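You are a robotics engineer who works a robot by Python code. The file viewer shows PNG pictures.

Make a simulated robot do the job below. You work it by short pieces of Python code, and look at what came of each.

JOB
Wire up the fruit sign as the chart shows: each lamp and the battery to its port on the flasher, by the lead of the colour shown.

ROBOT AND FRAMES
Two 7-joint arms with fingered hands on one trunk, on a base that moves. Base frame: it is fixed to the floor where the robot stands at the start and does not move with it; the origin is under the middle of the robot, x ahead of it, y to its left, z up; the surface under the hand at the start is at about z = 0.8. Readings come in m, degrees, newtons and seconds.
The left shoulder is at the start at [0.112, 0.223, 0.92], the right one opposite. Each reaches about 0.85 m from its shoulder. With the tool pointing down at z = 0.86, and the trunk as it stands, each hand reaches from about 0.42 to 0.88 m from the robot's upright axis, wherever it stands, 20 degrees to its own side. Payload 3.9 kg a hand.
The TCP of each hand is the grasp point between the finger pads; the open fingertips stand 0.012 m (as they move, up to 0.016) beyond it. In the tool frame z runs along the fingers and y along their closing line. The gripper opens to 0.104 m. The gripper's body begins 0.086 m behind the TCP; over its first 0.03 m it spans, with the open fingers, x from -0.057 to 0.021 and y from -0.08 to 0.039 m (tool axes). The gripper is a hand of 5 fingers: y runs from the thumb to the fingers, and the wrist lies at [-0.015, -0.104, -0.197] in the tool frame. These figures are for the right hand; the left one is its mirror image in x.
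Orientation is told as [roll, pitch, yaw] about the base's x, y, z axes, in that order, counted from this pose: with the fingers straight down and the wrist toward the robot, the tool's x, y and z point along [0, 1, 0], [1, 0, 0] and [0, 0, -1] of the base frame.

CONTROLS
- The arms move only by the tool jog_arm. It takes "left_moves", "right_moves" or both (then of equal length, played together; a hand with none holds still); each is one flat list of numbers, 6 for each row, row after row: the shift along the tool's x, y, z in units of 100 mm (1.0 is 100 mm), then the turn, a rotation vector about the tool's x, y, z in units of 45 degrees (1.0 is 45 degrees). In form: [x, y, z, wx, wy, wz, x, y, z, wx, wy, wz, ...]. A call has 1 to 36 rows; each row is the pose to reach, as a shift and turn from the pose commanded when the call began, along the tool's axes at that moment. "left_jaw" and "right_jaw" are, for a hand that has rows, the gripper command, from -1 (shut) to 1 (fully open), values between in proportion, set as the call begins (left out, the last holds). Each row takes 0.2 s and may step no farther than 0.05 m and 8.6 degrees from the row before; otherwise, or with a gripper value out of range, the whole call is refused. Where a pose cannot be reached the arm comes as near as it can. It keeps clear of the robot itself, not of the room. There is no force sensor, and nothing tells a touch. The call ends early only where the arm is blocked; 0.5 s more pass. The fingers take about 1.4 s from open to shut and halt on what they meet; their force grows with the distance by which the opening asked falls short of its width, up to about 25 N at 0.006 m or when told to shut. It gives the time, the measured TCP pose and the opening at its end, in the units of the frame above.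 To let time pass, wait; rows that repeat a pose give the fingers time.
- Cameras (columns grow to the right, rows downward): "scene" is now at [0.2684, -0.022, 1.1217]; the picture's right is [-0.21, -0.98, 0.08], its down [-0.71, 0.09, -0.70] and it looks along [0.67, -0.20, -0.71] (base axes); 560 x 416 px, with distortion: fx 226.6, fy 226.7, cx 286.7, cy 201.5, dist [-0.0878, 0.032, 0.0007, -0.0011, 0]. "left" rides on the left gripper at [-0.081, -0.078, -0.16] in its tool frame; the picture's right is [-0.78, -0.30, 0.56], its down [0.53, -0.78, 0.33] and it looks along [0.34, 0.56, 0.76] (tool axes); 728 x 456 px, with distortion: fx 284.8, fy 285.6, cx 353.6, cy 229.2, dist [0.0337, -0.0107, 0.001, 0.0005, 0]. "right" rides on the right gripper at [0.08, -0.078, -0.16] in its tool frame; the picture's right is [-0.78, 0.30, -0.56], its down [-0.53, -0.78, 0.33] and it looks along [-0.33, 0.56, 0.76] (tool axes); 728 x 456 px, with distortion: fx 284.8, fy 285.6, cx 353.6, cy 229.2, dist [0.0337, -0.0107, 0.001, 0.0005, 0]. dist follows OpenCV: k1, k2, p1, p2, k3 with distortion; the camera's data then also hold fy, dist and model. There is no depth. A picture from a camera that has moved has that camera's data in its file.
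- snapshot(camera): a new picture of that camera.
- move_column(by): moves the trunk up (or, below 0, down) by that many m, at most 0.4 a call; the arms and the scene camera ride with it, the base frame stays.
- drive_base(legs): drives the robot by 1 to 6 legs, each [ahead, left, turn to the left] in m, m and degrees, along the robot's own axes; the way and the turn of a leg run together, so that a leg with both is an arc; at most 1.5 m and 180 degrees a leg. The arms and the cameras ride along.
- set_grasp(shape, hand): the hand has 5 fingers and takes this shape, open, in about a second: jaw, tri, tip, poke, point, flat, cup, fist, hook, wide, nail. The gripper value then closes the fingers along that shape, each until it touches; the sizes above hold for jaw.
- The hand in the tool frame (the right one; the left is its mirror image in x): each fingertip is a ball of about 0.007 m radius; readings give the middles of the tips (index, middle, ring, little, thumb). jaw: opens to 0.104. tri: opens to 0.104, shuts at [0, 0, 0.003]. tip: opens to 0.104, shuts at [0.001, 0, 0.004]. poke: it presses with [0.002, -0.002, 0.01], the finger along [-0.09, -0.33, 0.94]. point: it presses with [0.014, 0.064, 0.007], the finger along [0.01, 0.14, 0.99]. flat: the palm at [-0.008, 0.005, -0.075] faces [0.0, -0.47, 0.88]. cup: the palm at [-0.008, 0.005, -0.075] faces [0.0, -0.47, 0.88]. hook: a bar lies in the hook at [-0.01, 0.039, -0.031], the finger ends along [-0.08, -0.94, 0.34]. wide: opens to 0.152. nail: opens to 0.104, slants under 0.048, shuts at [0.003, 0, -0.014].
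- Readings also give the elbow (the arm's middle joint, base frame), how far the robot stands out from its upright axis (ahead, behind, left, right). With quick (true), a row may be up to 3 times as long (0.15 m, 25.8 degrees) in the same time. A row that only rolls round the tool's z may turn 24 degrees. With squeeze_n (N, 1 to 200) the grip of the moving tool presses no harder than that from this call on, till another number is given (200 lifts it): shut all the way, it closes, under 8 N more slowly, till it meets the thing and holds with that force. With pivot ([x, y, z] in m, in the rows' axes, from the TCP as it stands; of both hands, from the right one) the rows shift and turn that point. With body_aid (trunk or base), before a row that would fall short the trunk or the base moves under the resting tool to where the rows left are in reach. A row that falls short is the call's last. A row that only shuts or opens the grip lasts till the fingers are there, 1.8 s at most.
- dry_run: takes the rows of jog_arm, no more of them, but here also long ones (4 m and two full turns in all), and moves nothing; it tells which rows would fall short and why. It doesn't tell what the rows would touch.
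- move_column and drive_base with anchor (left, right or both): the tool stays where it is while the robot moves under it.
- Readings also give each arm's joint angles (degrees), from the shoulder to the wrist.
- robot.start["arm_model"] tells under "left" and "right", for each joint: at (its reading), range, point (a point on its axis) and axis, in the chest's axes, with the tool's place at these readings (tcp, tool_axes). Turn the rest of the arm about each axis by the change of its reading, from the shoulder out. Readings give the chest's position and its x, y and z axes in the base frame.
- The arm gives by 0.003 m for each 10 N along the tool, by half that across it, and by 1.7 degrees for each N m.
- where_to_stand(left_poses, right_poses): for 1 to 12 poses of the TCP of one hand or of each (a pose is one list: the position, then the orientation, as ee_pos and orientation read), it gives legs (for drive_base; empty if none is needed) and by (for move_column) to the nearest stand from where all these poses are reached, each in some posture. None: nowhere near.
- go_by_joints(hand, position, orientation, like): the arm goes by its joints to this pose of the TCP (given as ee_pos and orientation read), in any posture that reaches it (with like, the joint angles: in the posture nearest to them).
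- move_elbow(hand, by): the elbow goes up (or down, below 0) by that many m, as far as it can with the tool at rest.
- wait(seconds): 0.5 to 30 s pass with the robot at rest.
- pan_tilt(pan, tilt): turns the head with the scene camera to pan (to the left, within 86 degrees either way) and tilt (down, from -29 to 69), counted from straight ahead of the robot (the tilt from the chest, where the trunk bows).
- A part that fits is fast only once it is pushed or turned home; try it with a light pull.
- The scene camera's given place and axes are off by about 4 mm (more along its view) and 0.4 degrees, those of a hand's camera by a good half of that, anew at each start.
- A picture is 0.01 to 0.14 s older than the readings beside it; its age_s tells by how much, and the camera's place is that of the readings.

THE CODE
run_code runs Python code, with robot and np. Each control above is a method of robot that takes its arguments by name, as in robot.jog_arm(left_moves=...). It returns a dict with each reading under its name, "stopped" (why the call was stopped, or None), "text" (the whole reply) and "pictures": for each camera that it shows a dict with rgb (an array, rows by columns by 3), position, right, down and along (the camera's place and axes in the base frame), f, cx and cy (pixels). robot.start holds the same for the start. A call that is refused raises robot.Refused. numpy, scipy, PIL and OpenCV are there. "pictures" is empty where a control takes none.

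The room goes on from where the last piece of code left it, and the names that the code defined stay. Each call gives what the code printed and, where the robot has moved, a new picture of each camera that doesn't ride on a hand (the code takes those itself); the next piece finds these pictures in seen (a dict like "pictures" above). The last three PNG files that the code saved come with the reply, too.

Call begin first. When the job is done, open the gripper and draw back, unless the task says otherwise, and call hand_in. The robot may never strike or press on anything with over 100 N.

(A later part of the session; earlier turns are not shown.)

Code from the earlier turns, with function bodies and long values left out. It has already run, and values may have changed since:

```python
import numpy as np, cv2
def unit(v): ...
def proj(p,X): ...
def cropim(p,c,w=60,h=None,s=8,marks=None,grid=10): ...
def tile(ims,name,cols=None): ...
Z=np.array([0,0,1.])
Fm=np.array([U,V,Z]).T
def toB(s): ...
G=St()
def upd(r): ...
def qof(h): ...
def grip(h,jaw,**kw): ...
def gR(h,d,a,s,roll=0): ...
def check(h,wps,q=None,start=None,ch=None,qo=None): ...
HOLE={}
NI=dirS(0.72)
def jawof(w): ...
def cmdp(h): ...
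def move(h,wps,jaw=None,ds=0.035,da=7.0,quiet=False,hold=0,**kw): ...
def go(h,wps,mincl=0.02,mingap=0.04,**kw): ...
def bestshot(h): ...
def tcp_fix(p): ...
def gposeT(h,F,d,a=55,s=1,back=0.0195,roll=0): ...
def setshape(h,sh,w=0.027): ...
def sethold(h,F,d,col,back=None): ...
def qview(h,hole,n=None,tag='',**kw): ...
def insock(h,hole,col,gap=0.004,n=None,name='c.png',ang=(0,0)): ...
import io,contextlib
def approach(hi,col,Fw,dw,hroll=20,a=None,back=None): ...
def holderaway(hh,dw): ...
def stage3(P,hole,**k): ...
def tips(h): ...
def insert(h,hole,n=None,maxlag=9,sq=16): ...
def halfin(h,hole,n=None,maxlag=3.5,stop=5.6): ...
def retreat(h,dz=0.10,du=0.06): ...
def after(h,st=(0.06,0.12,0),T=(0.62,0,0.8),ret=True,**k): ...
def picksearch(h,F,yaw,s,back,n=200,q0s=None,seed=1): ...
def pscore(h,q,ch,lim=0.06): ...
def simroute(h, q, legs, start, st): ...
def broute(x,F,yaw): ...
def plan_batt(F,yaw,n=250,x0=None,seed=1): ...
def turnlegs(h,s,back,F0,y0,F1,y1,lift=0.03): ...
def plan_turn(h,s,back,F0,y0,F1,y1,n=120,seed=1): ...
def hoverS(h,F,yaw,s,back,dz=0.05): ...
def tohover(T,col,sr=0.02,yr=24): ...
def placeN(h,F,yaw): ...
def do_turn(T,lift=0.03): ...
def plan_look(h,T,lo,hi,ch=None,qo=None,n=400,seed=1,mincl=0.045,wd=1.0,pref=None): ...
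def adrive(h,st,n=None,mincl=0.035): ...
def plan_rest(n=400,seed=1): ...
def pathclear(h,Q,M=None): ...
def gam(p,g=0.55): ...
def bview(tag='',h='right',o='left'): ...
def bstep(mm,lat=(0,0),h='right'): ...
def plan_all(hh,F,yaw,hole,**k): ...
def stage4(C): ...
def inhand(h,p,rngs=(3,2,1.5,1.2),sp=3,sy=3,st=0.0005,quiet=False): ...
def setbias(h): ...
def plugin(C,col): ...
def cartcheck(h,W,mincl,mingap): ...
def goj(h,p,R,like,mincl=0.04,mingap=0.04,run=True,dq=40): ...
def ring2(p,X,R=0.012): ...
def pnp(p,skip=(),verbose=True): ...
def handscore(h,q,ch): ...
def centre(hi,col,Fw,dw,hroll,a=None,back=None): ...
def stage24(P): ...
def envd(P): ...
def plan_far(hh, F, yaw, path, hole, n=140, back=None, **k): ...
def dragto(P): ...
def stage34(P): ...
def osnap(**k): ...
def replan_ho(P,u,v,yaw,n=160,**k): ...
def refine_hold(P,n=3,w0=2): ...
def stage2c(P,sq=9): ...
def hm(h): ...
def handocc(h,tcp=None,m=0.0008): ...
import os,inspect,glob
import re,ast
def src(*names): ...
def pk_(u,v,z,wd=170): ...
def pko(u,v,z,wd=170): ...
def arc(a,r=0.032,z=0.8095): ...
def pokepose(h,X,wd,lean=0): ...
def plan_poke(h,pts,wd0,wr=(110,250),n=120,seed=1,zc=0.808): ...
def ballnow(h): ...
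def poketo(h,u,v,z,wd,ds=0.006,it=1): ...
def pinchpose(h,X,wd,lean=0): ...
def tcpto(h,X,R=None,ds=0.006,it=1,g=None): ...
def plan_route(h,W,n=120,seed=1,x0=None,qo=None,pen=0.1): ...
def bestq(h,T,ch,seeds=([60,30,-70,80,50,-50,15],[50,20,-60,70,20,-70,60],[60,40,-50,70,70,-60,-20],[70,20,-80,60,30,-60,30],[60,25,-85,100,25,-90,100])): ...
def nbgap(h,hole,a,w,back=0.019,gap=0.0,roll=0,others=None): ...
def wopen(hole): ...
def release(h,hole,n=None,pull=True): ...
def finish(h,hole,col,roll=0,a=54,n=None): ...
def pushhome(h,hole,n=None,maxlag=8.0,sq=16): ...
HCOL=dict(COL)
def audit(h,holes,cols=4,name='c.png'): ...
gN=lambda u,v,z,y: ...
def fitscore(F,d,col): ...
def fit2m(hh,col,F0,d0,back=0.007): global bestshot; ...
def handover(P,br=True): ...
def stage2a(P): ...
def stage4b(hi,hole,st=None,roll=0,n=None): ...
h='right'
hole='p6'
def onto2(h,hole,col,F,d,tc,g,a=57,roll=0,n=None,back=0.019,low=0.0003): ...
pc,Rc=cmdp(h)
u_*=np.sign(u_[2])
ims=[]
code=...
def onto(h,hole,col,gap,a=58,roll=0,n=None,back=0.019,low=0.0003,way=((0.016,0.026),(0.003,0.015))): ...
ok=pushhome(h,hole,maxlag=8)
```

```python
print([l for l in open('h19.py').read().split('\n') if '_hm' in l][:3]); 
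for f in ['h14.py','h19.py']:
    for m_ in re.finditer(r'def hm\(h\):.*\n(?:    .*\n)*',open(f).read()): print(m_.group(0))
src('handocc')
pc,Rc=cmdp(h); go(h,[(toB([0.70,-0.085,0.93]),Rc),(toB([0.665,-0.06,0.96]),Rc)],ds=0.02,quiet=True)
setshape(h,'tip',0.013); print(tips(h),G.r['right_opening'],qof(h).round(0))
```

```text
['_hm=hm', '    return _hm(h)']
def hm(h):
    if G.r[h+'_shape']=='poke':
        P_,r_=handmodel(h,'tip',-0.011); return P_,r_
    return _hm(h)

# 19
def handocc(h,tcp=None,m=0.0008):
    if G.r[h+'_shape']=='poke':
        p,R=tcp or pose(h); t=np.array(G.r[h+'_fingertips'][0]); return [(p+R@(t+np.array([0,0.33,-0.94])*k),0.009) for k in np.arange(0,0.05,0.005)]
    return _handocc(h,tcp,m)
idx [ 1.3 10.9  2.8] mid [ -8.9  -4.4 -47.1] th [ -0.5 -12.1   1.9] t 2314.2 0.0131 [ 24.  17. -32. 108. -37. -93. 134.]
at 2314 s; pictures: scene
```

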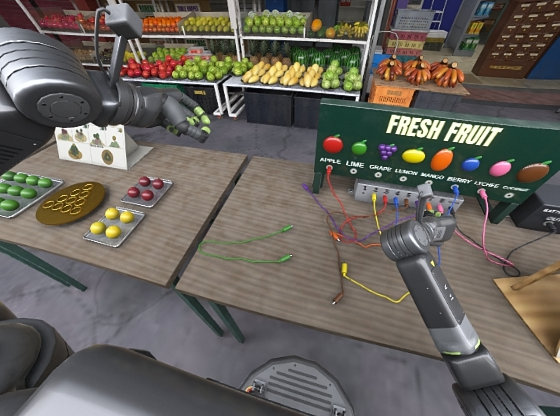

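```python
code='''
def sock(h,hole,g,d=None,n=None,name=None):
    n=NI if n is None else n; ang=(0,0) if d is None else (d@np.cross(Z,n),d[2])
    with contextlib.redirect_stdout(io.StringIO()): return insock(h,hole,HCOL[hole],g/1000,n,name=name,ang=ang)
def tailpose(h,F,d,a,roll,s=0.0352):
    R=gR(h,d,a,1,roll); return F-unit(d)*s-R@np.array([0.0004*(1 if h=='right' else -1),-0.0007,0.003]),R
def astride(h,hole,a=52,roll=0,n=None,g=1.0,way=((0.03,0.03),(0.003,0.016))):
    n=NI if n is None else n
    if abs(G.r[h+'_opening']-0.017)>0.002: grip(h,jawof(0.017))
    F,d=HOLE[hole]-n*g/1000,n; tc=tcp_fix(bestshot(h))
    for k,(dn,du) in enumerate(tuple(way)+((0.0,0.0),)*3):
        tk=tailpose(h,F,unit(d+n),a,roll); u_=unit(np.cross(n,tk[1][:,1])); u_*=np.sign(u_[2]); pc,Rc=cmdp(h)
        e=tk[0]-n*dn+u_*du-tc[0]; dR=tk[1]@tc[1].T
        if np.linalg.norm(e)<0.0009: break
        go(h,(pc+e*(0.85 if np.linalg.norm(e)<0.003 else 1),dR@Rc),ds=0.015 if k==0 else 0.005,da=4,quiet=True,mincl=0.012)
        F,d,tc,g=sock(h,hole,g,d,n)
    print('  astride err',((tailpose(h,F,unit(d+n),a,roll)[0]-tc[0])@Fm*1000).round(1),'gap %.1f'%g)
    grip(h,-1,squeeze_n=8); upd(robot.wait(seconds=0.5)); F,d,tc,g=sock(h,hole,g,d,n,'c.png')
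    B=np.array([n,np.cross(Z,n),Z]).T; G.ts=dict(g=g,d=d,l0=((tc[0]-cmdp(h)[0])@B*1000)[0],B=B); G.sims=[G.vim.resize((400,400))]
    print('  closed gap %.1f'%g,'dir',np.degrees((d@B)[1:]).round(1),'open',G.r[h+'_opening'],tips(h))
def tailpush(h,hole,n=None,maxlag=7.0,goal=-0.3,N=12):
    n=NI if n is None else n; S=G.ts; B=S['B']; still=0
    for k in range(N):
        dr=np.degrees((S['d']@B)[1:]); lat=np.clip(0.2*(dr-np.clip(dr,-0.7,0.7)),-0.5,0.5)
        pc,Rc=cmdp(h); move(h,(pc+B@np.r_[1.5,lat]/1000,Rc),ds=0.0015,quiet=True)
        F,d,tc,g=sock(h,hole,S['g'],S['d'],n); lag=(tc[0]-cmdp(h)[0])@B*1000; s=float((F-tc[0]-tc[1][:,2]*0.003)@n*1000); G.sims.append(G.vim.resize((400,400)))
        print('   gap %.1f'%g,'dir',np.degrees((d@B)[1:]).round(1),'lag',lag.round(1),'s %.1f'%s,'open',G.r[h+'_opening'])
        still=still+1 if S['g']-g<0.25 else 0; S['g'],S['d'],S['lag']=g,d,S['l0']-lag[0]
        if (g<goal and S['lag']>3.5) or S['lag']>maxlag or (g<0.5 and still>=2 and S['lag']>5.5) or s<27: break
    tile(G.sims[-8:],'c.png',cols=4); print('  ',tips(h))
def tailoff(h,hole,n=None):
    n=NI if n is None else n; S=G.ts; pc,Rc=cmdp(h); move(h,(pc-n*max(0,S.get('lag',0))/1000,Rc),ds=0.002,quiet=True); grip(h,jawof(0.017))
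    pc,Rc=cmdp(h); u_=unit(np.cross(n,Rc[:,1])); u_*=np.sign(u_[2])
    move(h,[(pc-n*0.003+u_*0.008,Rc),(pc-n*0.012+u_*0.025,Rc)],ds=0.008,quiet=True)
    return insock(h,hole,HCOL[hole],S['g']/1000,n,name='s.png')[3]
'''
open('h20.py','a').write(code); exec(code)
astride('right','p7',g=2.0)
```

```text
astride err [-0.   0.7 -0.1] gap 2.2
  closed gap 2.4 dir [ 0.3 -4.9] open 0.0 idx [1.8 6.7 3.9] mid [ -8.9  -3.5 -54.2] th [ 0.5 -8.4  3. ] t 2323.7
at 2324 s; pictures: scene, c.png
```

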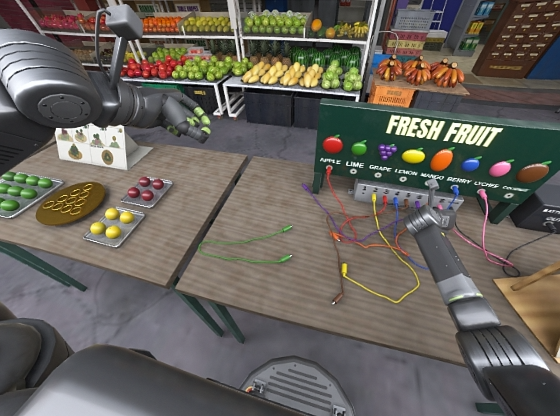

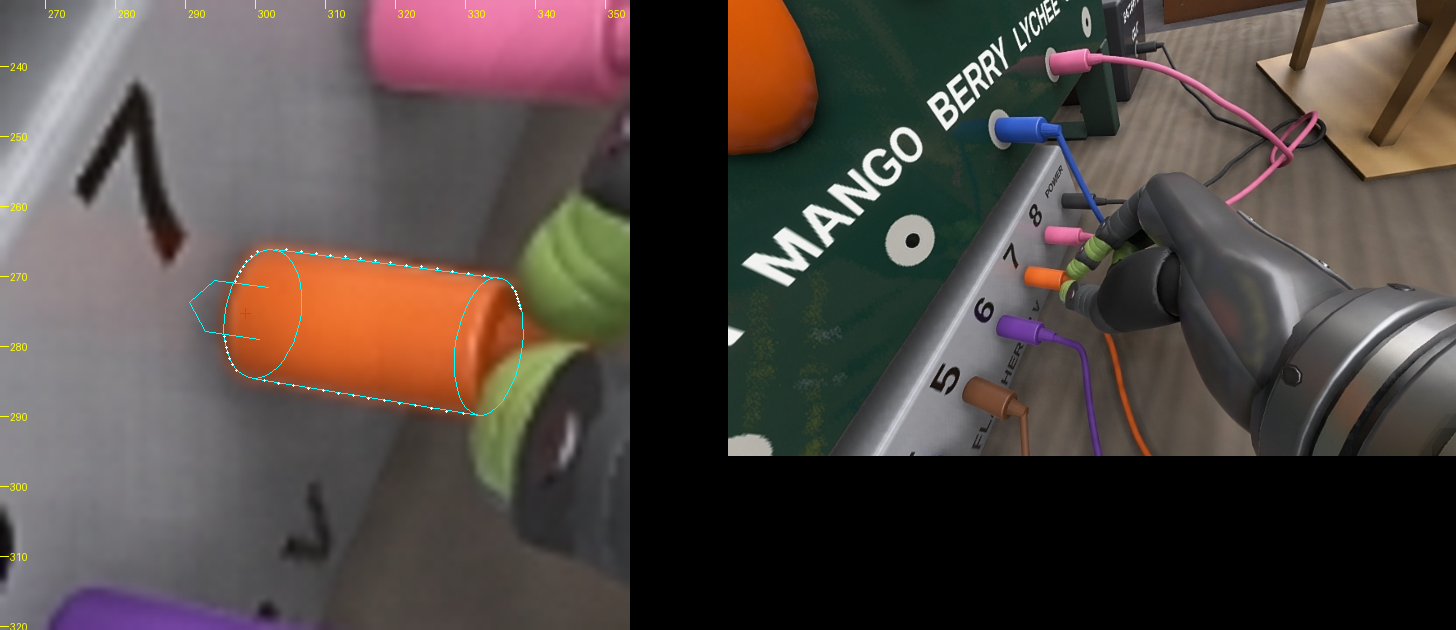

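```python
tailpush('right','p7')
```

```text
gap 2.7 dir [-3.3 -7.6] lag [-0.1 -2.4 -0.3] s 34.9 open 0.0
   gap 3.0 dir [-4.  -8.8] lag [-0.8 -2.1 -0.3] s 33.8 open 0.0
   gap 2.5 dir [-0.9 -1.6] lag [-1.1 -1.6 -0.7] s 33.1 open 0.0
   gap 2.6 dir [-1.2 -1.6] lag [-2.6 -1.6 -0.7] s 33.0 open 0.0
   gap 2.4 dir [-0.7 -0.4] lag [-3.2 -1.7 -1. ] s 32.3 open 0.0
   gap 2.4 dir [-0.3 -0. ] lag [-3.5 -1.8 -1.3] s 31.1 open 0.0
   gap 2.4 dir [ 0.1 -0.7] lag [-4.4 -2.2 -1.1] s 30.5 open 0.0
   gap 2.5 dir [ 0.4 -1.1] lag [-5.7 -2.6 -1.1] s 30.2 open 0.0
   gap 2.5 dir [ 1.1 -1.5] lag [-7.  -3.  -0.7] s 30.0 open 0.0
   idx [1.4 5.6 4.4] mid [ -9.2  -3.3 -55.3] th [-3.  -8.9  2.7] t 2329.4
at 2329 s; pictures: scene, c.png
```

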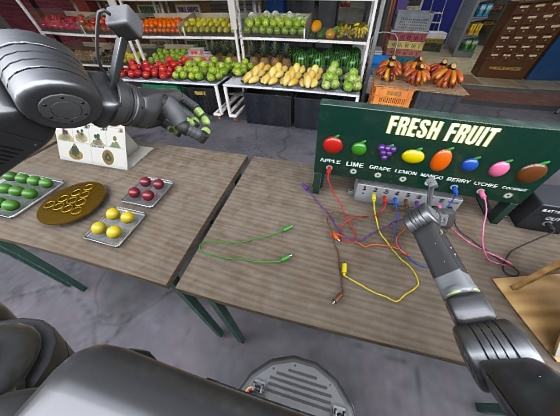

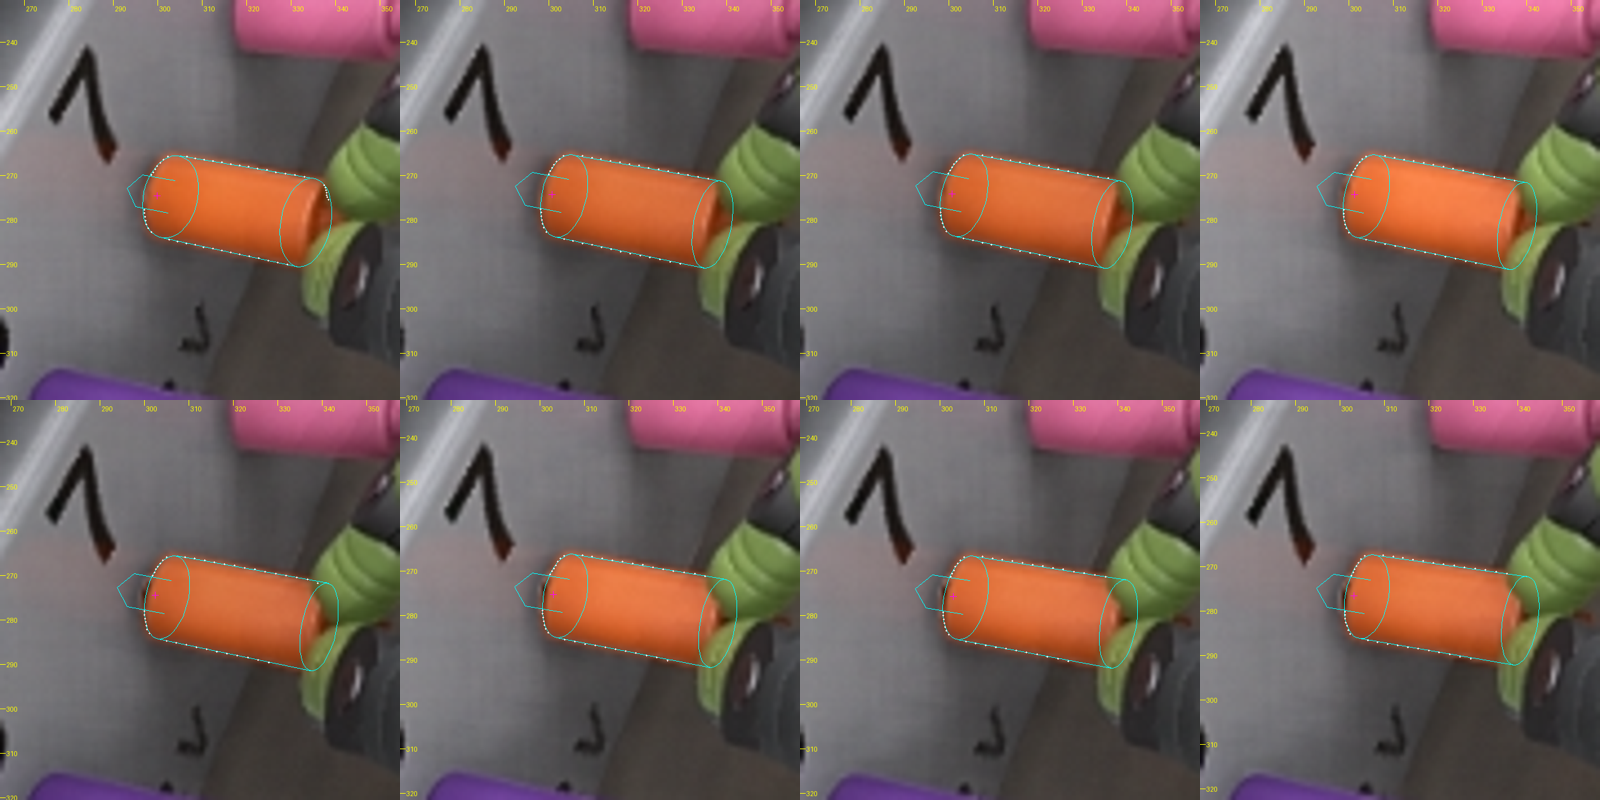

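```python
tailoff('right','p7'); audit('right',['p6','p7','p8'],cols=3)
```

```text
in socket p7 gap 1.9 tilt(left,up) [ 0.5 -1.3] off [-0.1  0.1] n 45 res 0.06 holes 4
  in socket p6 gap 0.2 tilt(left,up) [2.5 0.2] off [-0.2  0.3] n 56 res 0.13 holes 4
  in socket p7 gap 1.9 tilt(left,up) [ 0.4 -1.3] off [-0.2  0.1] n 45 res 0.06 holes 4
  in socket p8 gap 1.9 tilt(left,up) [ 2.7 -3.8] off [-0.2  0.2] n 37 res 0.12 holes 4
at 2334 s; pictures: scene, s.png, c.png
```

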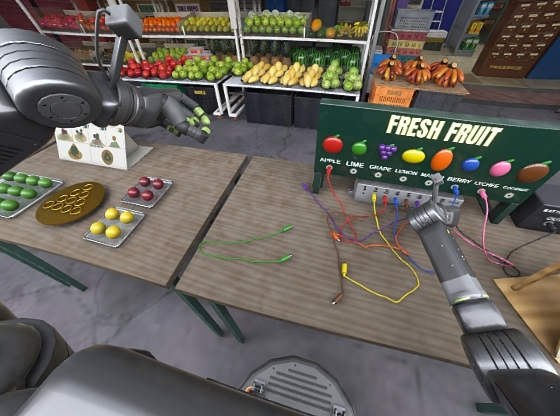

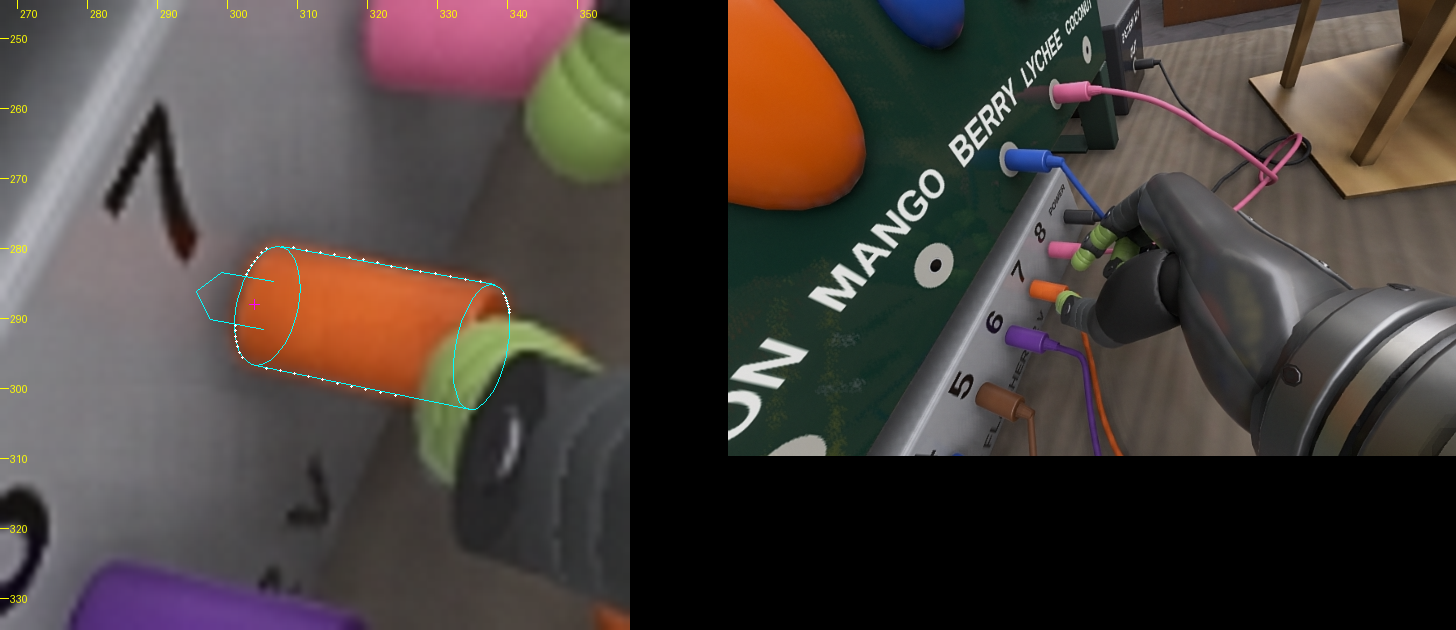

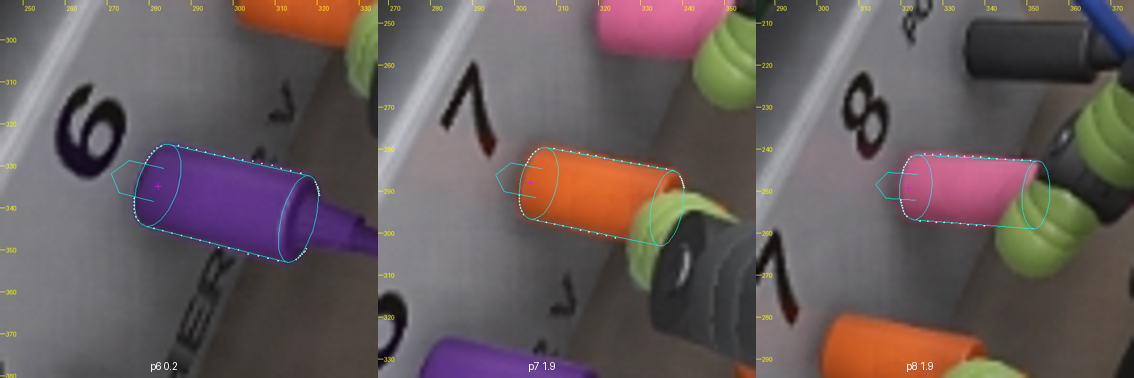

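```python
code='''
def tailpush(h,hole,n=None,maxlag=10.0,goal=-0.2,N=14,sq=14,lats=()):
    n=NI if n is None else n; S=G.ts; B=S['B']; still=0
    if sq: grip(h,-1,squeeze_n=sq)
    for k in range(N):
        lat=lats[k] if k<len(lats) else (1.5,0,0)
        pc,Rc=cmdp(h); move(h,(pc+B@np.array(lat,float)/1000,Rc),ds=0.0015,quiet=True)
        F,d,tc,g=sock(h,hole,S['g'],None,n); lag=(tc[0]-cmdp(h)[0])@B*1000; s=float((F-tc[0]-tc[1][:,2]*0.003)@n*1000); G.sims.append(G.vim.resize((400,400)))
        print('   gap %.1f'%g,'dir',np.degrees((d@B)[1:]).round(1),'lag',lag.round(1),'s %.1f'%s,'open',G.r[h+'_opening'])
        still=still+1 if S['g']-g<0.25 else 0; S['g'],S['d'],S['lag']=g,d,S['l0']-lag[0]
        if (g<goal and lag[0]<-3.5) or -lag[0]>maxlag or (g<0.5 and still>=2 and lag[0]<-6) or s<27: break
    tile(G.sims[-8:],'c.png',cols=4); print('  ',tips(h))
'''
open('h20.py','a').write(code); exec(code)
astride('right','p7',a=58,g=2.0,way=((0.003,0.016),))
tailpush('right','p7',maxlag=9.0)
```

```text
astride err [ 0.4 -0.  -0.1] gap 2.0
  closed gap 2.8 dir [-5.9 -6.8] open 0.0001 idx [1.6 5.6 5.3] mid [ -9.   -2.8 -54.9] th [ 0.3 -8.   3.3] t 2339.9
   gap 1.7 dir [-1.7  3.2] lag [ 1.6 -1.4  0.4] s 34.7 open 0.0001
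   gap 2.0 dir [-2.5  3.1] lag [ 0.1 -1.5 -0.5] s 34.4 open 0.0001
   gap 2.2 dir [-3.1  2.8] lag [-0.8 -1.8 -0.3] s 33.6 open 0.0001
   gap 2.2 dir [-2.9  3.5] lag [-2.1 -1.8 -0.3] s 33.4 open 0.0001
   gap 2.1 dir [-4.   1.8] lag [-2.6 -2.  -0.1] s 32.4 open 0.0001
   gap 2.2 dir [-4.5  1.4] lag [-3.7 -1.9  0. ] s 32.1 open 0.0001
   gap 2.2 dir [-4.1  2.4] lag [-4.6 -2.   0.2] s 31.5 open 0.0001
   gap 2.3 dir [-5.1  0.5] lag [-5.5 -2.1  0.4] s 30.7 open 0.0001
   gap 2.1 dir [-3.7  3.9] lag [-4.4 -1.   2.2] s 28.3 open 0.0001
   gap 2.2 dir [-3.8  4.1] lag [-5.7 -0.7  2.2] s 28.0 open 0.0001
   gap 2.1 dir [-3.4  4.8] lag [-6.1 -0.5  2.4] s 27.0 open 0.0001
   gap 2.2 dir [-2.9  5. ] lag [-6.7 -0.1  3.1] s 26.0 open 0.0001
   idx [2.2 4.7 4.1] mid [ -8.7  -4.  -51.5] th [-5.7 -4.4  1.7] t 2346.7
at 2347 s; pictures: scene, c.png
```

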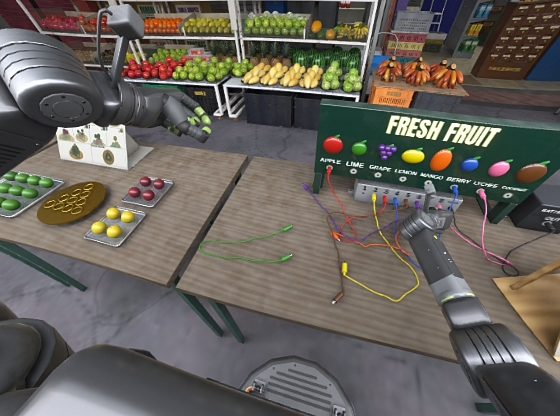

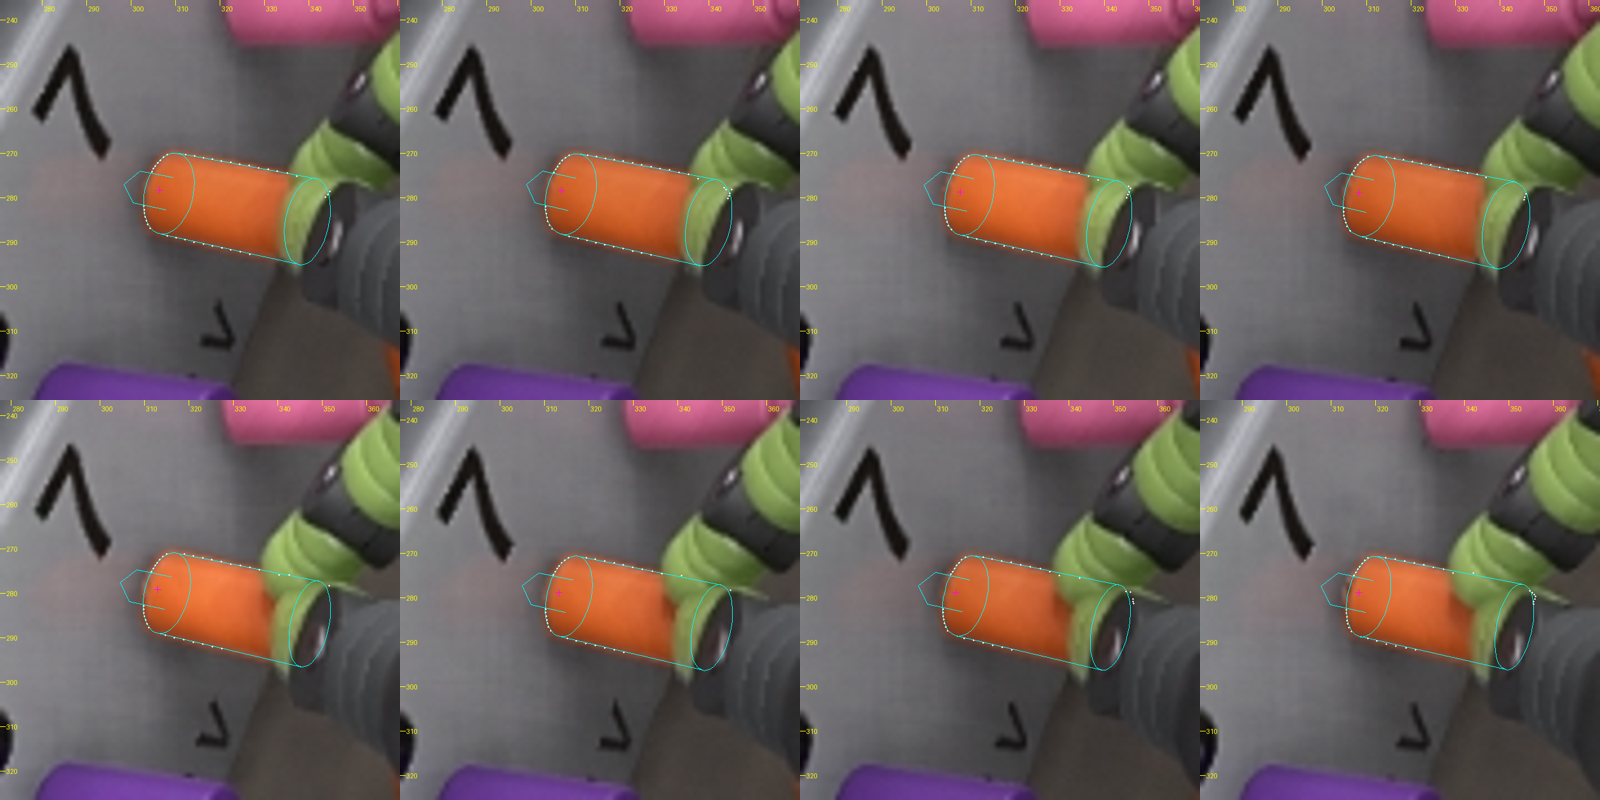

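```python
G.ts['lag']=9.0; tailoff('right','p7')
oth=['p6','p8']
for a in (50,58):
    for roll in (-25,-15,-8,0,8,15):
        print(a,roll,nbgap('right','p7',a,0.0045,roll=roll,others=oth),nbgap('right','p7',a,0.0045,back=0.022,roll=roll,others=oth))
```

```text
in socket p7 gap 1.5 tilt(left,up) [-1.8  0.6] off [0. 0.] n 41 res 0.04 holes 4
50 -25 [('p6', -5.6), ('p8', 4.6)] [('p6', -5.2), ('p8', 4.8)]
50 -15 [('p6', -2.0), ('p8', 2.4)] [('p6', -1.0), ('p8', 3.4)]
50 -8 [('p6', -0.4), ('p8', 1.3)] [('p6', 0.7), ('p8', 2.6)]
50 0 [('p6', 2.2), ('p8', 0.1)] [('p6', 2.7), ('p8', 0.1)]
50 8 [('p6', 4.9), ('p8', -2.0)] [('p6', 5.0), ('p8', -0.7)]
50 15 [('p6', 6.9), ('p8', -2.7)] [('p6', 6.9), ('p8', -2.7)]
58 -25 [('p6', -5.1), ('p8', 3.3)] [('p6', -3.7), ('p8', 4.0)]
58 -15 [('p6', -2.6), ('p8', 1.6)] [('p6', -1.6), ('p8', 2.6)]
58 -8 [('p6', -0.4), ('p8', 0.7)] [('p6', 1.1), ('p8', 1.0)]
58 0 [('p6', 1.6), ('p8', -0.9)] [('p6', 2.5), ('p8', -0.4)]
58 8 [('p6', 4.2), ('p8', -1.8)] [('p6', 4.4), ('p8', -0.2)]
58 15 [('p6', 6.4), ('p8', -3.4)] [('p6', 6.5), ('p8', -2.9)]
at 2352 s; pictures: scene, s.png
```

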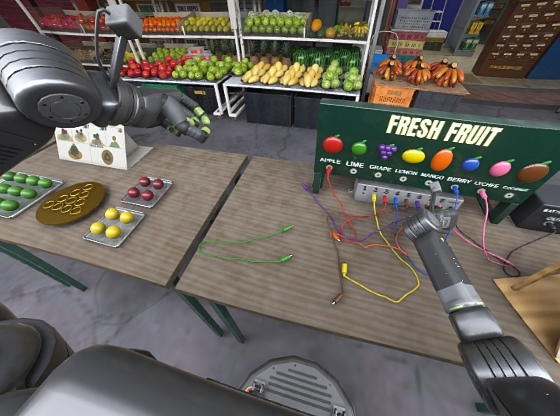

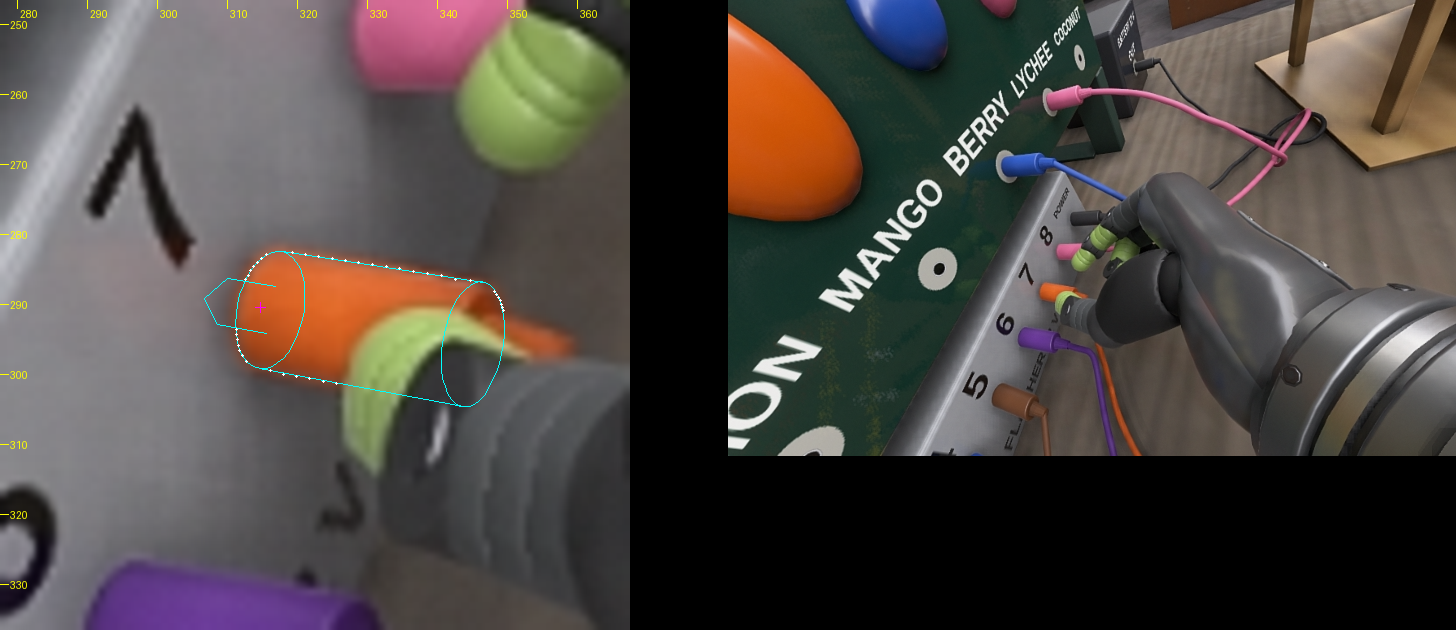

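```python
h='right'; pc,Rc=cmdp(h); go(h,[(toB([0.73,-0.125,0.90]),Rc),(toB([0.67,-0.05,0.95]),Rc)],ds=0.02,quiet=True)
setshape(h,'tri',0.0175)
def wopen(hole): return 0.0175 if hole[0]=='p' and hole[1].isdigit() else 0.025
def prepose(h,hole,a=58,roll=0,n=None):
    n=NI if n is None else n; tk=gposeT(h,HOLE[hole]-n*0.001,n,a,1,0.019,roll); u_=unit(np.cross(n,tk[1][:,1])); u_*=np.sign(u_[2])
    return (tk[0]-n*0.05+u_*0.03+Z*0.012,tk[1]),tk
for ho in ('p3','p4','p7','p9'):
    w_,tk=prepose(h,ho,57,-10); print(ho,check(h,[w_,tk]))
```

```text
p3 {'q': array([ 46.4077,  -4.3818, -41.8025,  39.4359, -47.0011, -71.0487, 155.5954]), 'err': np.float64(0.0001), 'mar': 16, 'cl': (0.056, 'flange-table'), 'gap': 0.317}
p4 {'q': array([ 44.2818,   0.5998, -40.334 ,  45.0688, -45.6699, -69.5616, 152.9757]), 'err': np.float64(0.0001), 'mar': 19, 'cl': (0.056, 'flange-table'), 'gap': 0.342}
p7 {'q': array([ 40.839 ,  12.6957, -35.1539,  52.2587, -41.3096, -61.5684, 148.4182]), 'err': np.float64(0.0001), 'mar': 24, 'cl': (0.057, 'flange-table'), 'gap': 0.369}
p9 {'q': array([ 40.4858,  18.9117, -31.5645,  50.8012, -38.8208, -53.8551, 147.0472]), 'err': np.float64(0.0002), 'mar': 25, 'cl': (0.057, 'flange-table'), 'gap': 0.378}
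at 2359 s; pictures: scene
```

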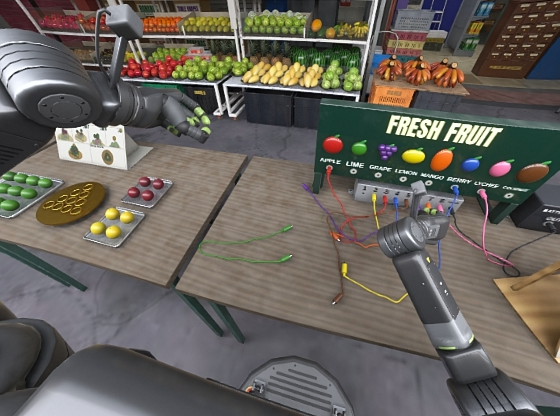

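```python
def reseat(h,hole,g0=0.001,a=57,roll=-10,maxlag=9,low=0.0007,n=None):
    go(h,prepose(h,hole,a,roll,n)[0],ds=0.02,da=4,quiet=True)
    onto(h,hole,HCOL[hole],g0,a=a,roll=roll,low=low,n=n)
    ok=pushhome(h,hole,n,maxlag=maxlag); print(tips(h))
    return release(h,hole,n,pull=False)
reseat(h,'p3'); audit(h,['p2','p3','p4','p5'],name='o.png')
```

```text
in socket p3 gap 1.4 tilt(left,up) [ 2.2 -0.5] off [-0.2  0.2] n 56 res 0.08 holes 6
  closed idx [9.9 8.8 3.3] mid [-7.1 10.4  3.6] th [ -0.1 -12.1   2.9] t 2369.1
  in socket p3 gap 1.4 tilt(left,up) [ 1.4 -0.3] off [-0.1  0.1] n 36 res 0.06 holes 5
  a 57 open 0.0049
   start gap 1.5 tip [0.3 0.5] dir [1.6 0.3] lag [ 2.  -0.5 -0.6] slip [-0.1 -0.  -0.1] [ 0.6 -0.1] holes 5 n 36 open 0.0049
   +1.5 gap 1.6 tip [0.4 0.5] dir [ 2.5 -0.4] lag [ 0.7 -0.7 -0.4] slip [-0.3  0.3 -0.2] [-0.  -1.1] holes 5 n 34 open 0.0036
   +1.5 gap 1.7 tip [0.5 0.6] dir [ 2.6 -0.6] lag [-0.6 -1.  -0.1] slip [-0.6  0.2 -0.2] [-0.1 -1.3] holes 5 n 34 open 0.0036
   +1.5 gap 1.5 tip [0.2 0.2] dir [ 2.3 -1.3] lag [-1.8 -1.4 -0.2] slip [-0.8  0.3 -0.1] [-0.8 -1.2] holes 5 n 35 open 0.0036
   +1.5 gap 1.5 tip [0.3 0.3] dir [ 2.5 -1.3] lag [-2.9 -1.8 -0. ] slip [-1.1  0.2 -0.1] [-0.8 -1.3] holes 5 n 35 open 0.0036
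   +1.5 gap 1.2 tip [0.7 0.5] dir [ 2.9 -1.8] lag [-3.6 -1.8  0.5] slip [-1.7  0.2 -0.1] [-1.1 -2. ] holes 5 n 35 open 0.0036
   +1.5 gap 1.0 tip [0.6 0.6] dir [ 2.1 -1.6] lag [-4.4 -1.8  0.7] slip [-2.2  0.3 -0.1] [-1.1 -1.2] holes 5 n 34 open 0.0033
  home
idx [9.8 7.6 4.2] mid [-7.1 10.4  3.6] th [ -1.4 -10.5   3.8] t 2373.5
   -6.7 gap 0.9 tip [0.5 0.5] dir [ 1.7 -1.7] lag [ 1.4 -1.6  0.5] slip [-1.1  0.4 -0.2] [-1.5 -0.7] holes 5 n 36 open 0.0034
  in socket p3 gap 0.2 tilt(left,up) [1.8 0.6] off [-0.1  0.2] n 56 res 0.06 holes 6
  in socket p2 gap 0.3 tilt(left,up) [-1.2 -0.8] off [-0.1  0.1] n 56 res 0.1 holes 6
  in socket p3 gap 0.2 tilt(left,up) [1.6 0.5] off [-0.1  0.2] n 56 res 0.07 holes 6
  in socket p4 gap 1.6 tilt(left,up) [2.1 0.5] off [-0.1  0.2] n 49 res 0.06 holes 6
  in socket p5 gap -0.5 tilt(left,up) [-0.4 -0. ] off [-0.   0.1] n 38 res 0.03 holes 6
at 2380 s; pictures: scene, c.png, s.png, o.png
```

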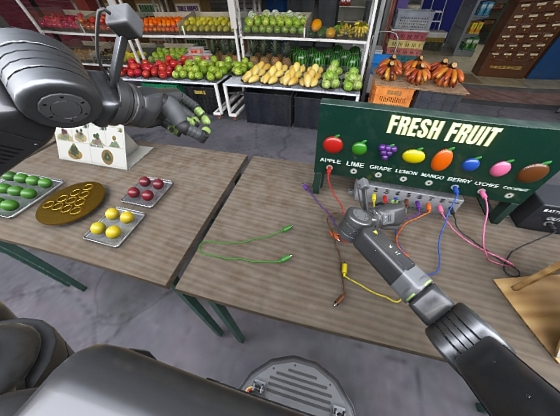

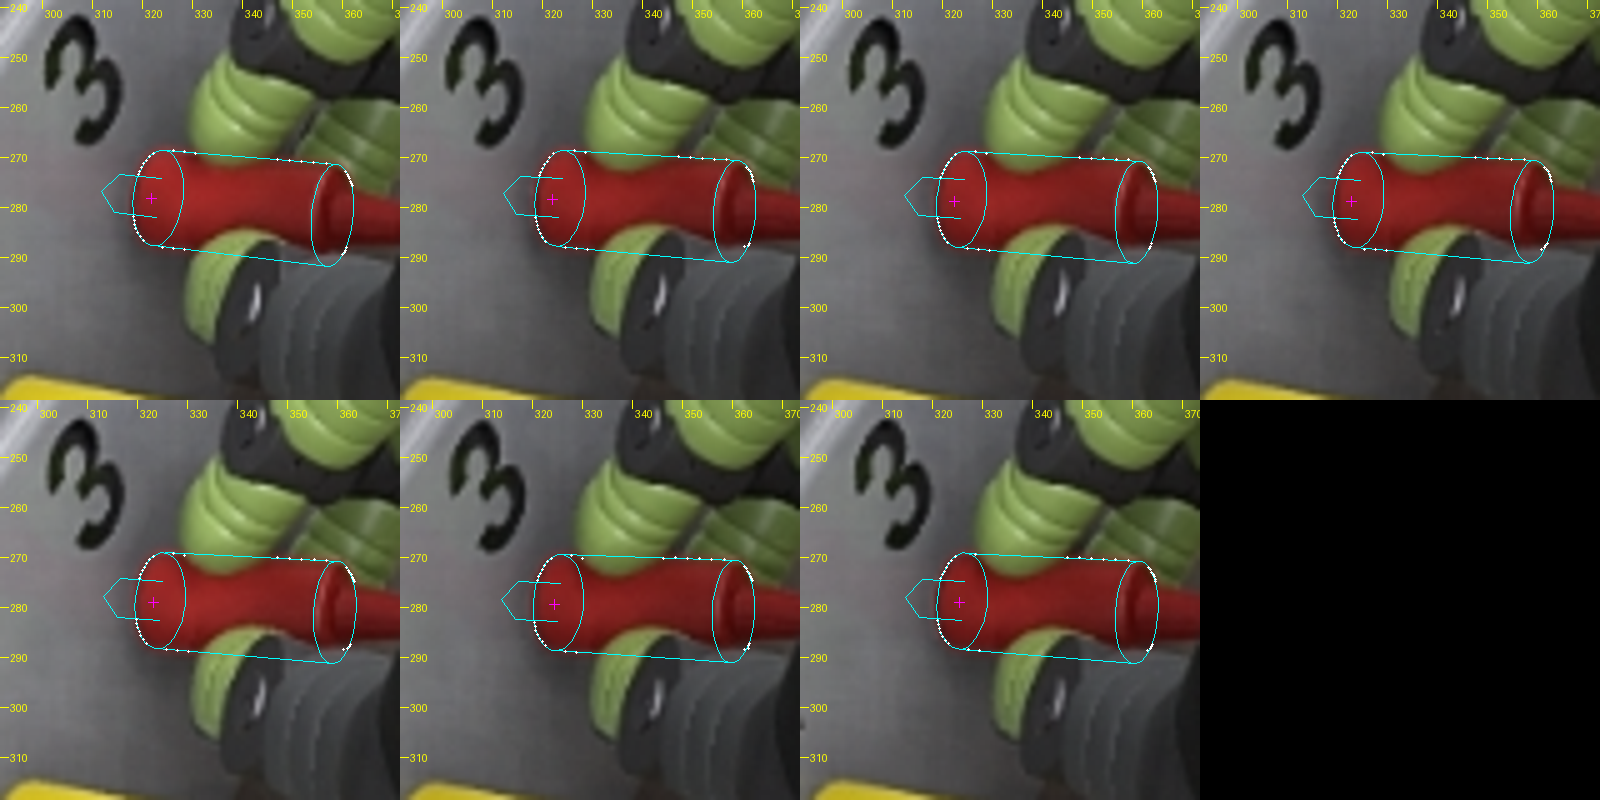

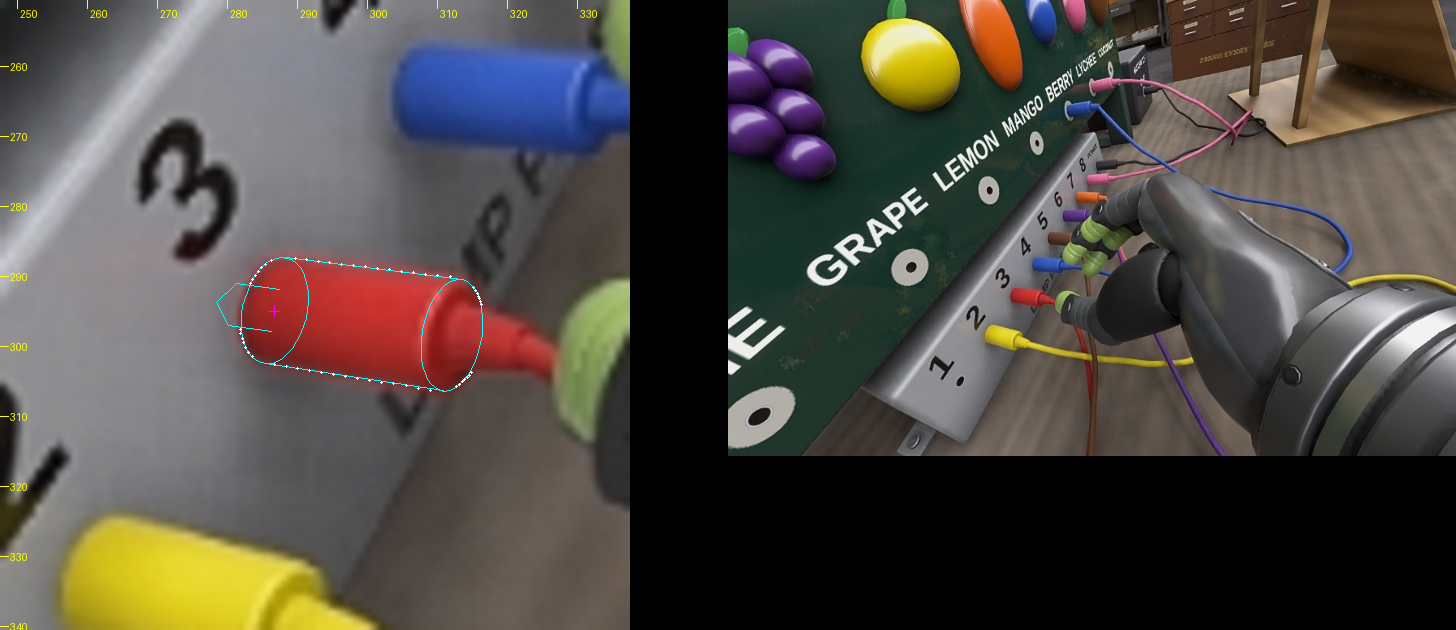

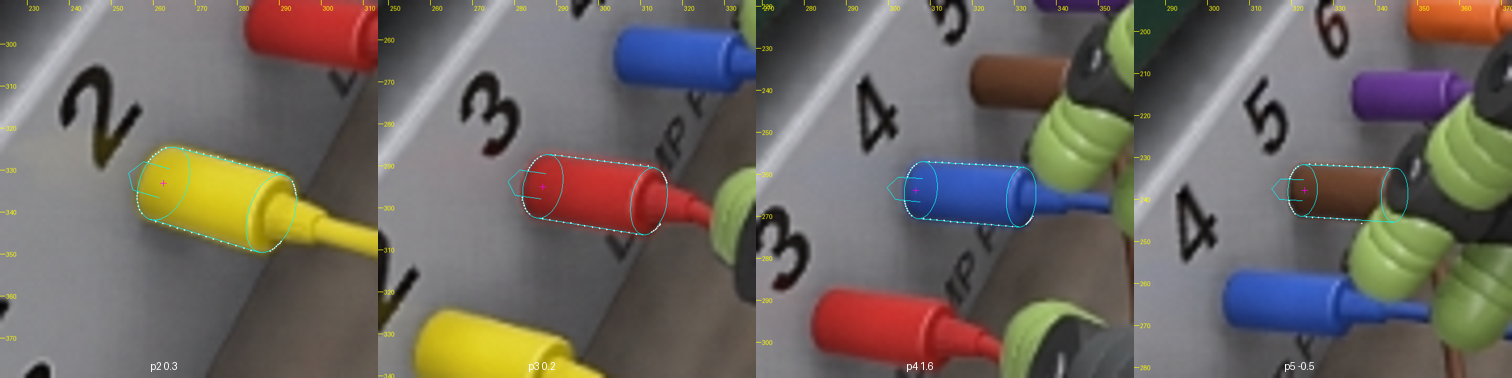

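```python
def keep(*names):
    for f in ('c.png','s.png','o.png','carry.png','pick.png','ho.png','bad.png'):
        if f not in names and os.path.exists(f): os.remove(f)
reseat(h,'p4',roll=-12); audit(h,['p3','p4','p5','p6'],name='o.png'); keep('o.png')
```

```text
in socket p4 gap 1.6 tilt(left,up) [2.8 0.8] off [-0.1  0.2] n 56 res 0.11 holes 4
  closed idx [9.3 8.8 3.7] mid [-9.5 11.5  4.7] th [ -0.4 -12.3   3.3] t 2388.5
  closed idx [ 8.3 11.2  4.2] mid [-10.2   8.9   4.2] th [ -0.5 -11.9   2.6] t 2392.5
  closed idx [ 8.5 10.7  3.5] mid [-7.7 10.2  4.3] th [  0.2 -11.9   3. ] t 2396.5
  in socket p4 gap 1.1 tilt(left,up) [-1.4  2.7] off [0.1 0. ] n 39 res 0.06 holes 4
  a 55 open 0.0084
   start gap 1.2 tip [0.2 0.8] dir [-1.1  3.3] lag [ 1.4  0.1 -1.3] slip [-0.1 -0.1 -0.1] [ 0.6 -0.2] holes 4 n 39 open 0.0084
   +1.5 gap 1.0 tip [0.1 0.6] dir [0.8 0.1] lag [ 0.1 -0.3 -0.6] slip [-0.2  0.5 -0.3] [-2.2 -2.6] holes 4 n 38 open 0.0066
   +1.5 gap 1.0 tip [0.2 0.6] dir [1.6 0.4] lag [-0.9 -0.8 -0.8] slip [-0.6  0.4 -0.3] [-1.6 -3.5] holes 4 n 38 open 0.0066
   +1.5 gap 0.9 tip [0.3 0.6] dir [ 2.2 -0.4] lag [-1.9 -1.1 -0.3] slip [-1.   0.3 -0.3] [-2.2 -4.2] holes 4 n 38 open 0.0066
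   +1.5 gap 0.2 tip [0.5 0.8] dir [1.9 0.2] lag [-2.6 -1.1 -0.4] slip [-1.1  0.3 -0.3] [-1.7 -3.9] holes 4 n 38 open 0.0066
   +1.5 gap 0.1 tip [0.4 0.7] dir [1.5 0.6] lag [-3.9 -1.1 -0.7] slip [-1.2  0.4 -0.3] [-1.4 -3.5] holes 4 n 38 open 0.0066
  home
idx [ 8.5 10.7  3.5] mid [-7.7 10.2  4.3] th [ -1.2 -10.5   2.2] t 2400.6
   -5.6 gap -0.2 tip [0.1 0.5] dir [ 0.5 -0.3] lag [ 1.1 -0.9 -0.4] slip [-0.3  0.4 -0.2] [-2.6 -2.6] holes 4 n 38 open 0.0067
  in socket p4 gap -0.4 tilt(left,up) [0.7 0.7] off [-0.1  0.1] n 56 res 0.06 holes 5
  in socket p3 gap 0.0 tilt(left,up) [-2.5  2.2] off [0.2 0. ] n 56 res 0.06 holes 5
  in socket p4 gap -0.4 tilt(left,up) [0.5 0.4] off [-0.1  0.1] n 56 res 0.07 holes 5
  in socket p5 gap 0.7 tilt(left,up) [2.9 0.2] off [-0.2  0.3] n 48 res 0.1 holes 5
  in socket p6 gap 0.2 tilt(left,up) [ 0.7 -1.5] off [-0.1  0.1] n 33 res 0.04 holes 5
at 2407 s; pictures: scene, o.png
```

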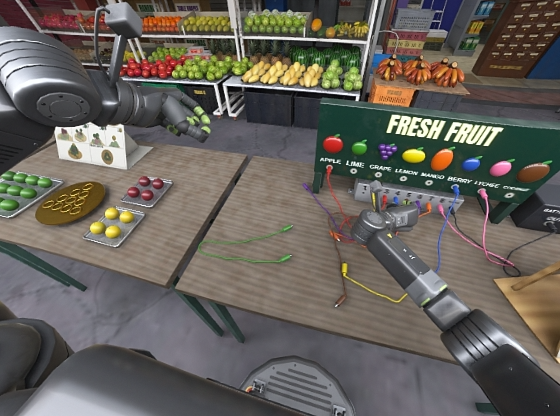

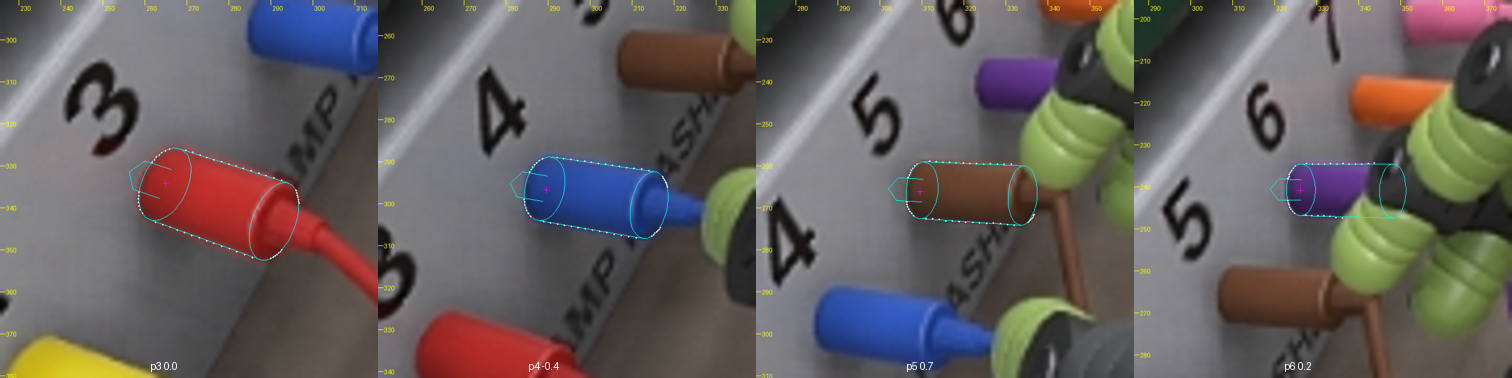

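```python
def quiet(f,*a,**k):
    b=io.StringIO()
    try:
        with contextlib.redirect_stdout(b): r=f(*a,**k)
    except Exception:
        print(b.getvalue()[-3000:]); raise
    L=b.getvalue().split('\n'); print('\n'.join(l[:105] for l in L if l.strip().startswith(('+','home','NOT','too','closed','in socket')))); return r
quiet(reseat,h,'p5',roll=-10); audit(h,['p4','p5','p6'],name='o.png'); keep('o.png')
```

```text
in socket p5 gap 0.6 tilt(left,up) [3.7 0.6] off [-0.3  0.3] n 56 res 0.08 holes 5
  closed idx [9.1 9.6 3.5] mid [-8.9 10.4  2.6] th [ -0.4 -12.1   3.7] t 2416.0
  in socket p5 gap 0.7 tilt(left,up) [2.3 1.2] off [-0.   0.2] n 37 res 0.1 holes 3
   +1.5 gap 1.0 tip [0.8 1.1] dir [3.5 1.7] lag [-0.7 -0.6  2. ] slip [-1.  -0.2  0.1] [ 0.6 -1.1] holes 
   +1.5 gap 0.9 tip [0.7 1.1] dir [3.4 1.6] lag [-1.8 -1.1  2. ] slip [-1.2 -0.3  0.1] [ 0.5 -1.1] holes 
   +1.5 gap 0.8 tip [0.7 0.9] dir [3.3 1.4] lag [-2.9 -1.5  1.7] slip [-1.6 -0.2  0.1] [ 0.3 -1.1] holes 
   +1.5 gap 0.6 tip [0.5 0.8] dir [2.6 0.8] lag [-4.  -1.8  1.8] slip [-1.8 -0.2  0.1] [-0.3 -0.6] holes 
  home
  in socket p5 gap -0.1 tilt(left,up) [0.9 3.7] off [-0.   0.1] n 55 res 0.07 holes 5
  in socket p4 gap -0.4 tilt(left,up) [-1.3  0.9] off [0.  0.1] n 56 res 0.08 holes 5
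  in socket p5 gap -0.0 tilt(left,up) [0.6 3.4] off [-0.   0.1] n 55 res 0.07 holes 5
  in socket p6 gap 1.3 tilt(left,up) [ 3.4 -0.7] off [-0.2  0.3] n 49 res 0.08 holes 5
at 2426 s; pictures: scene, o.png
```

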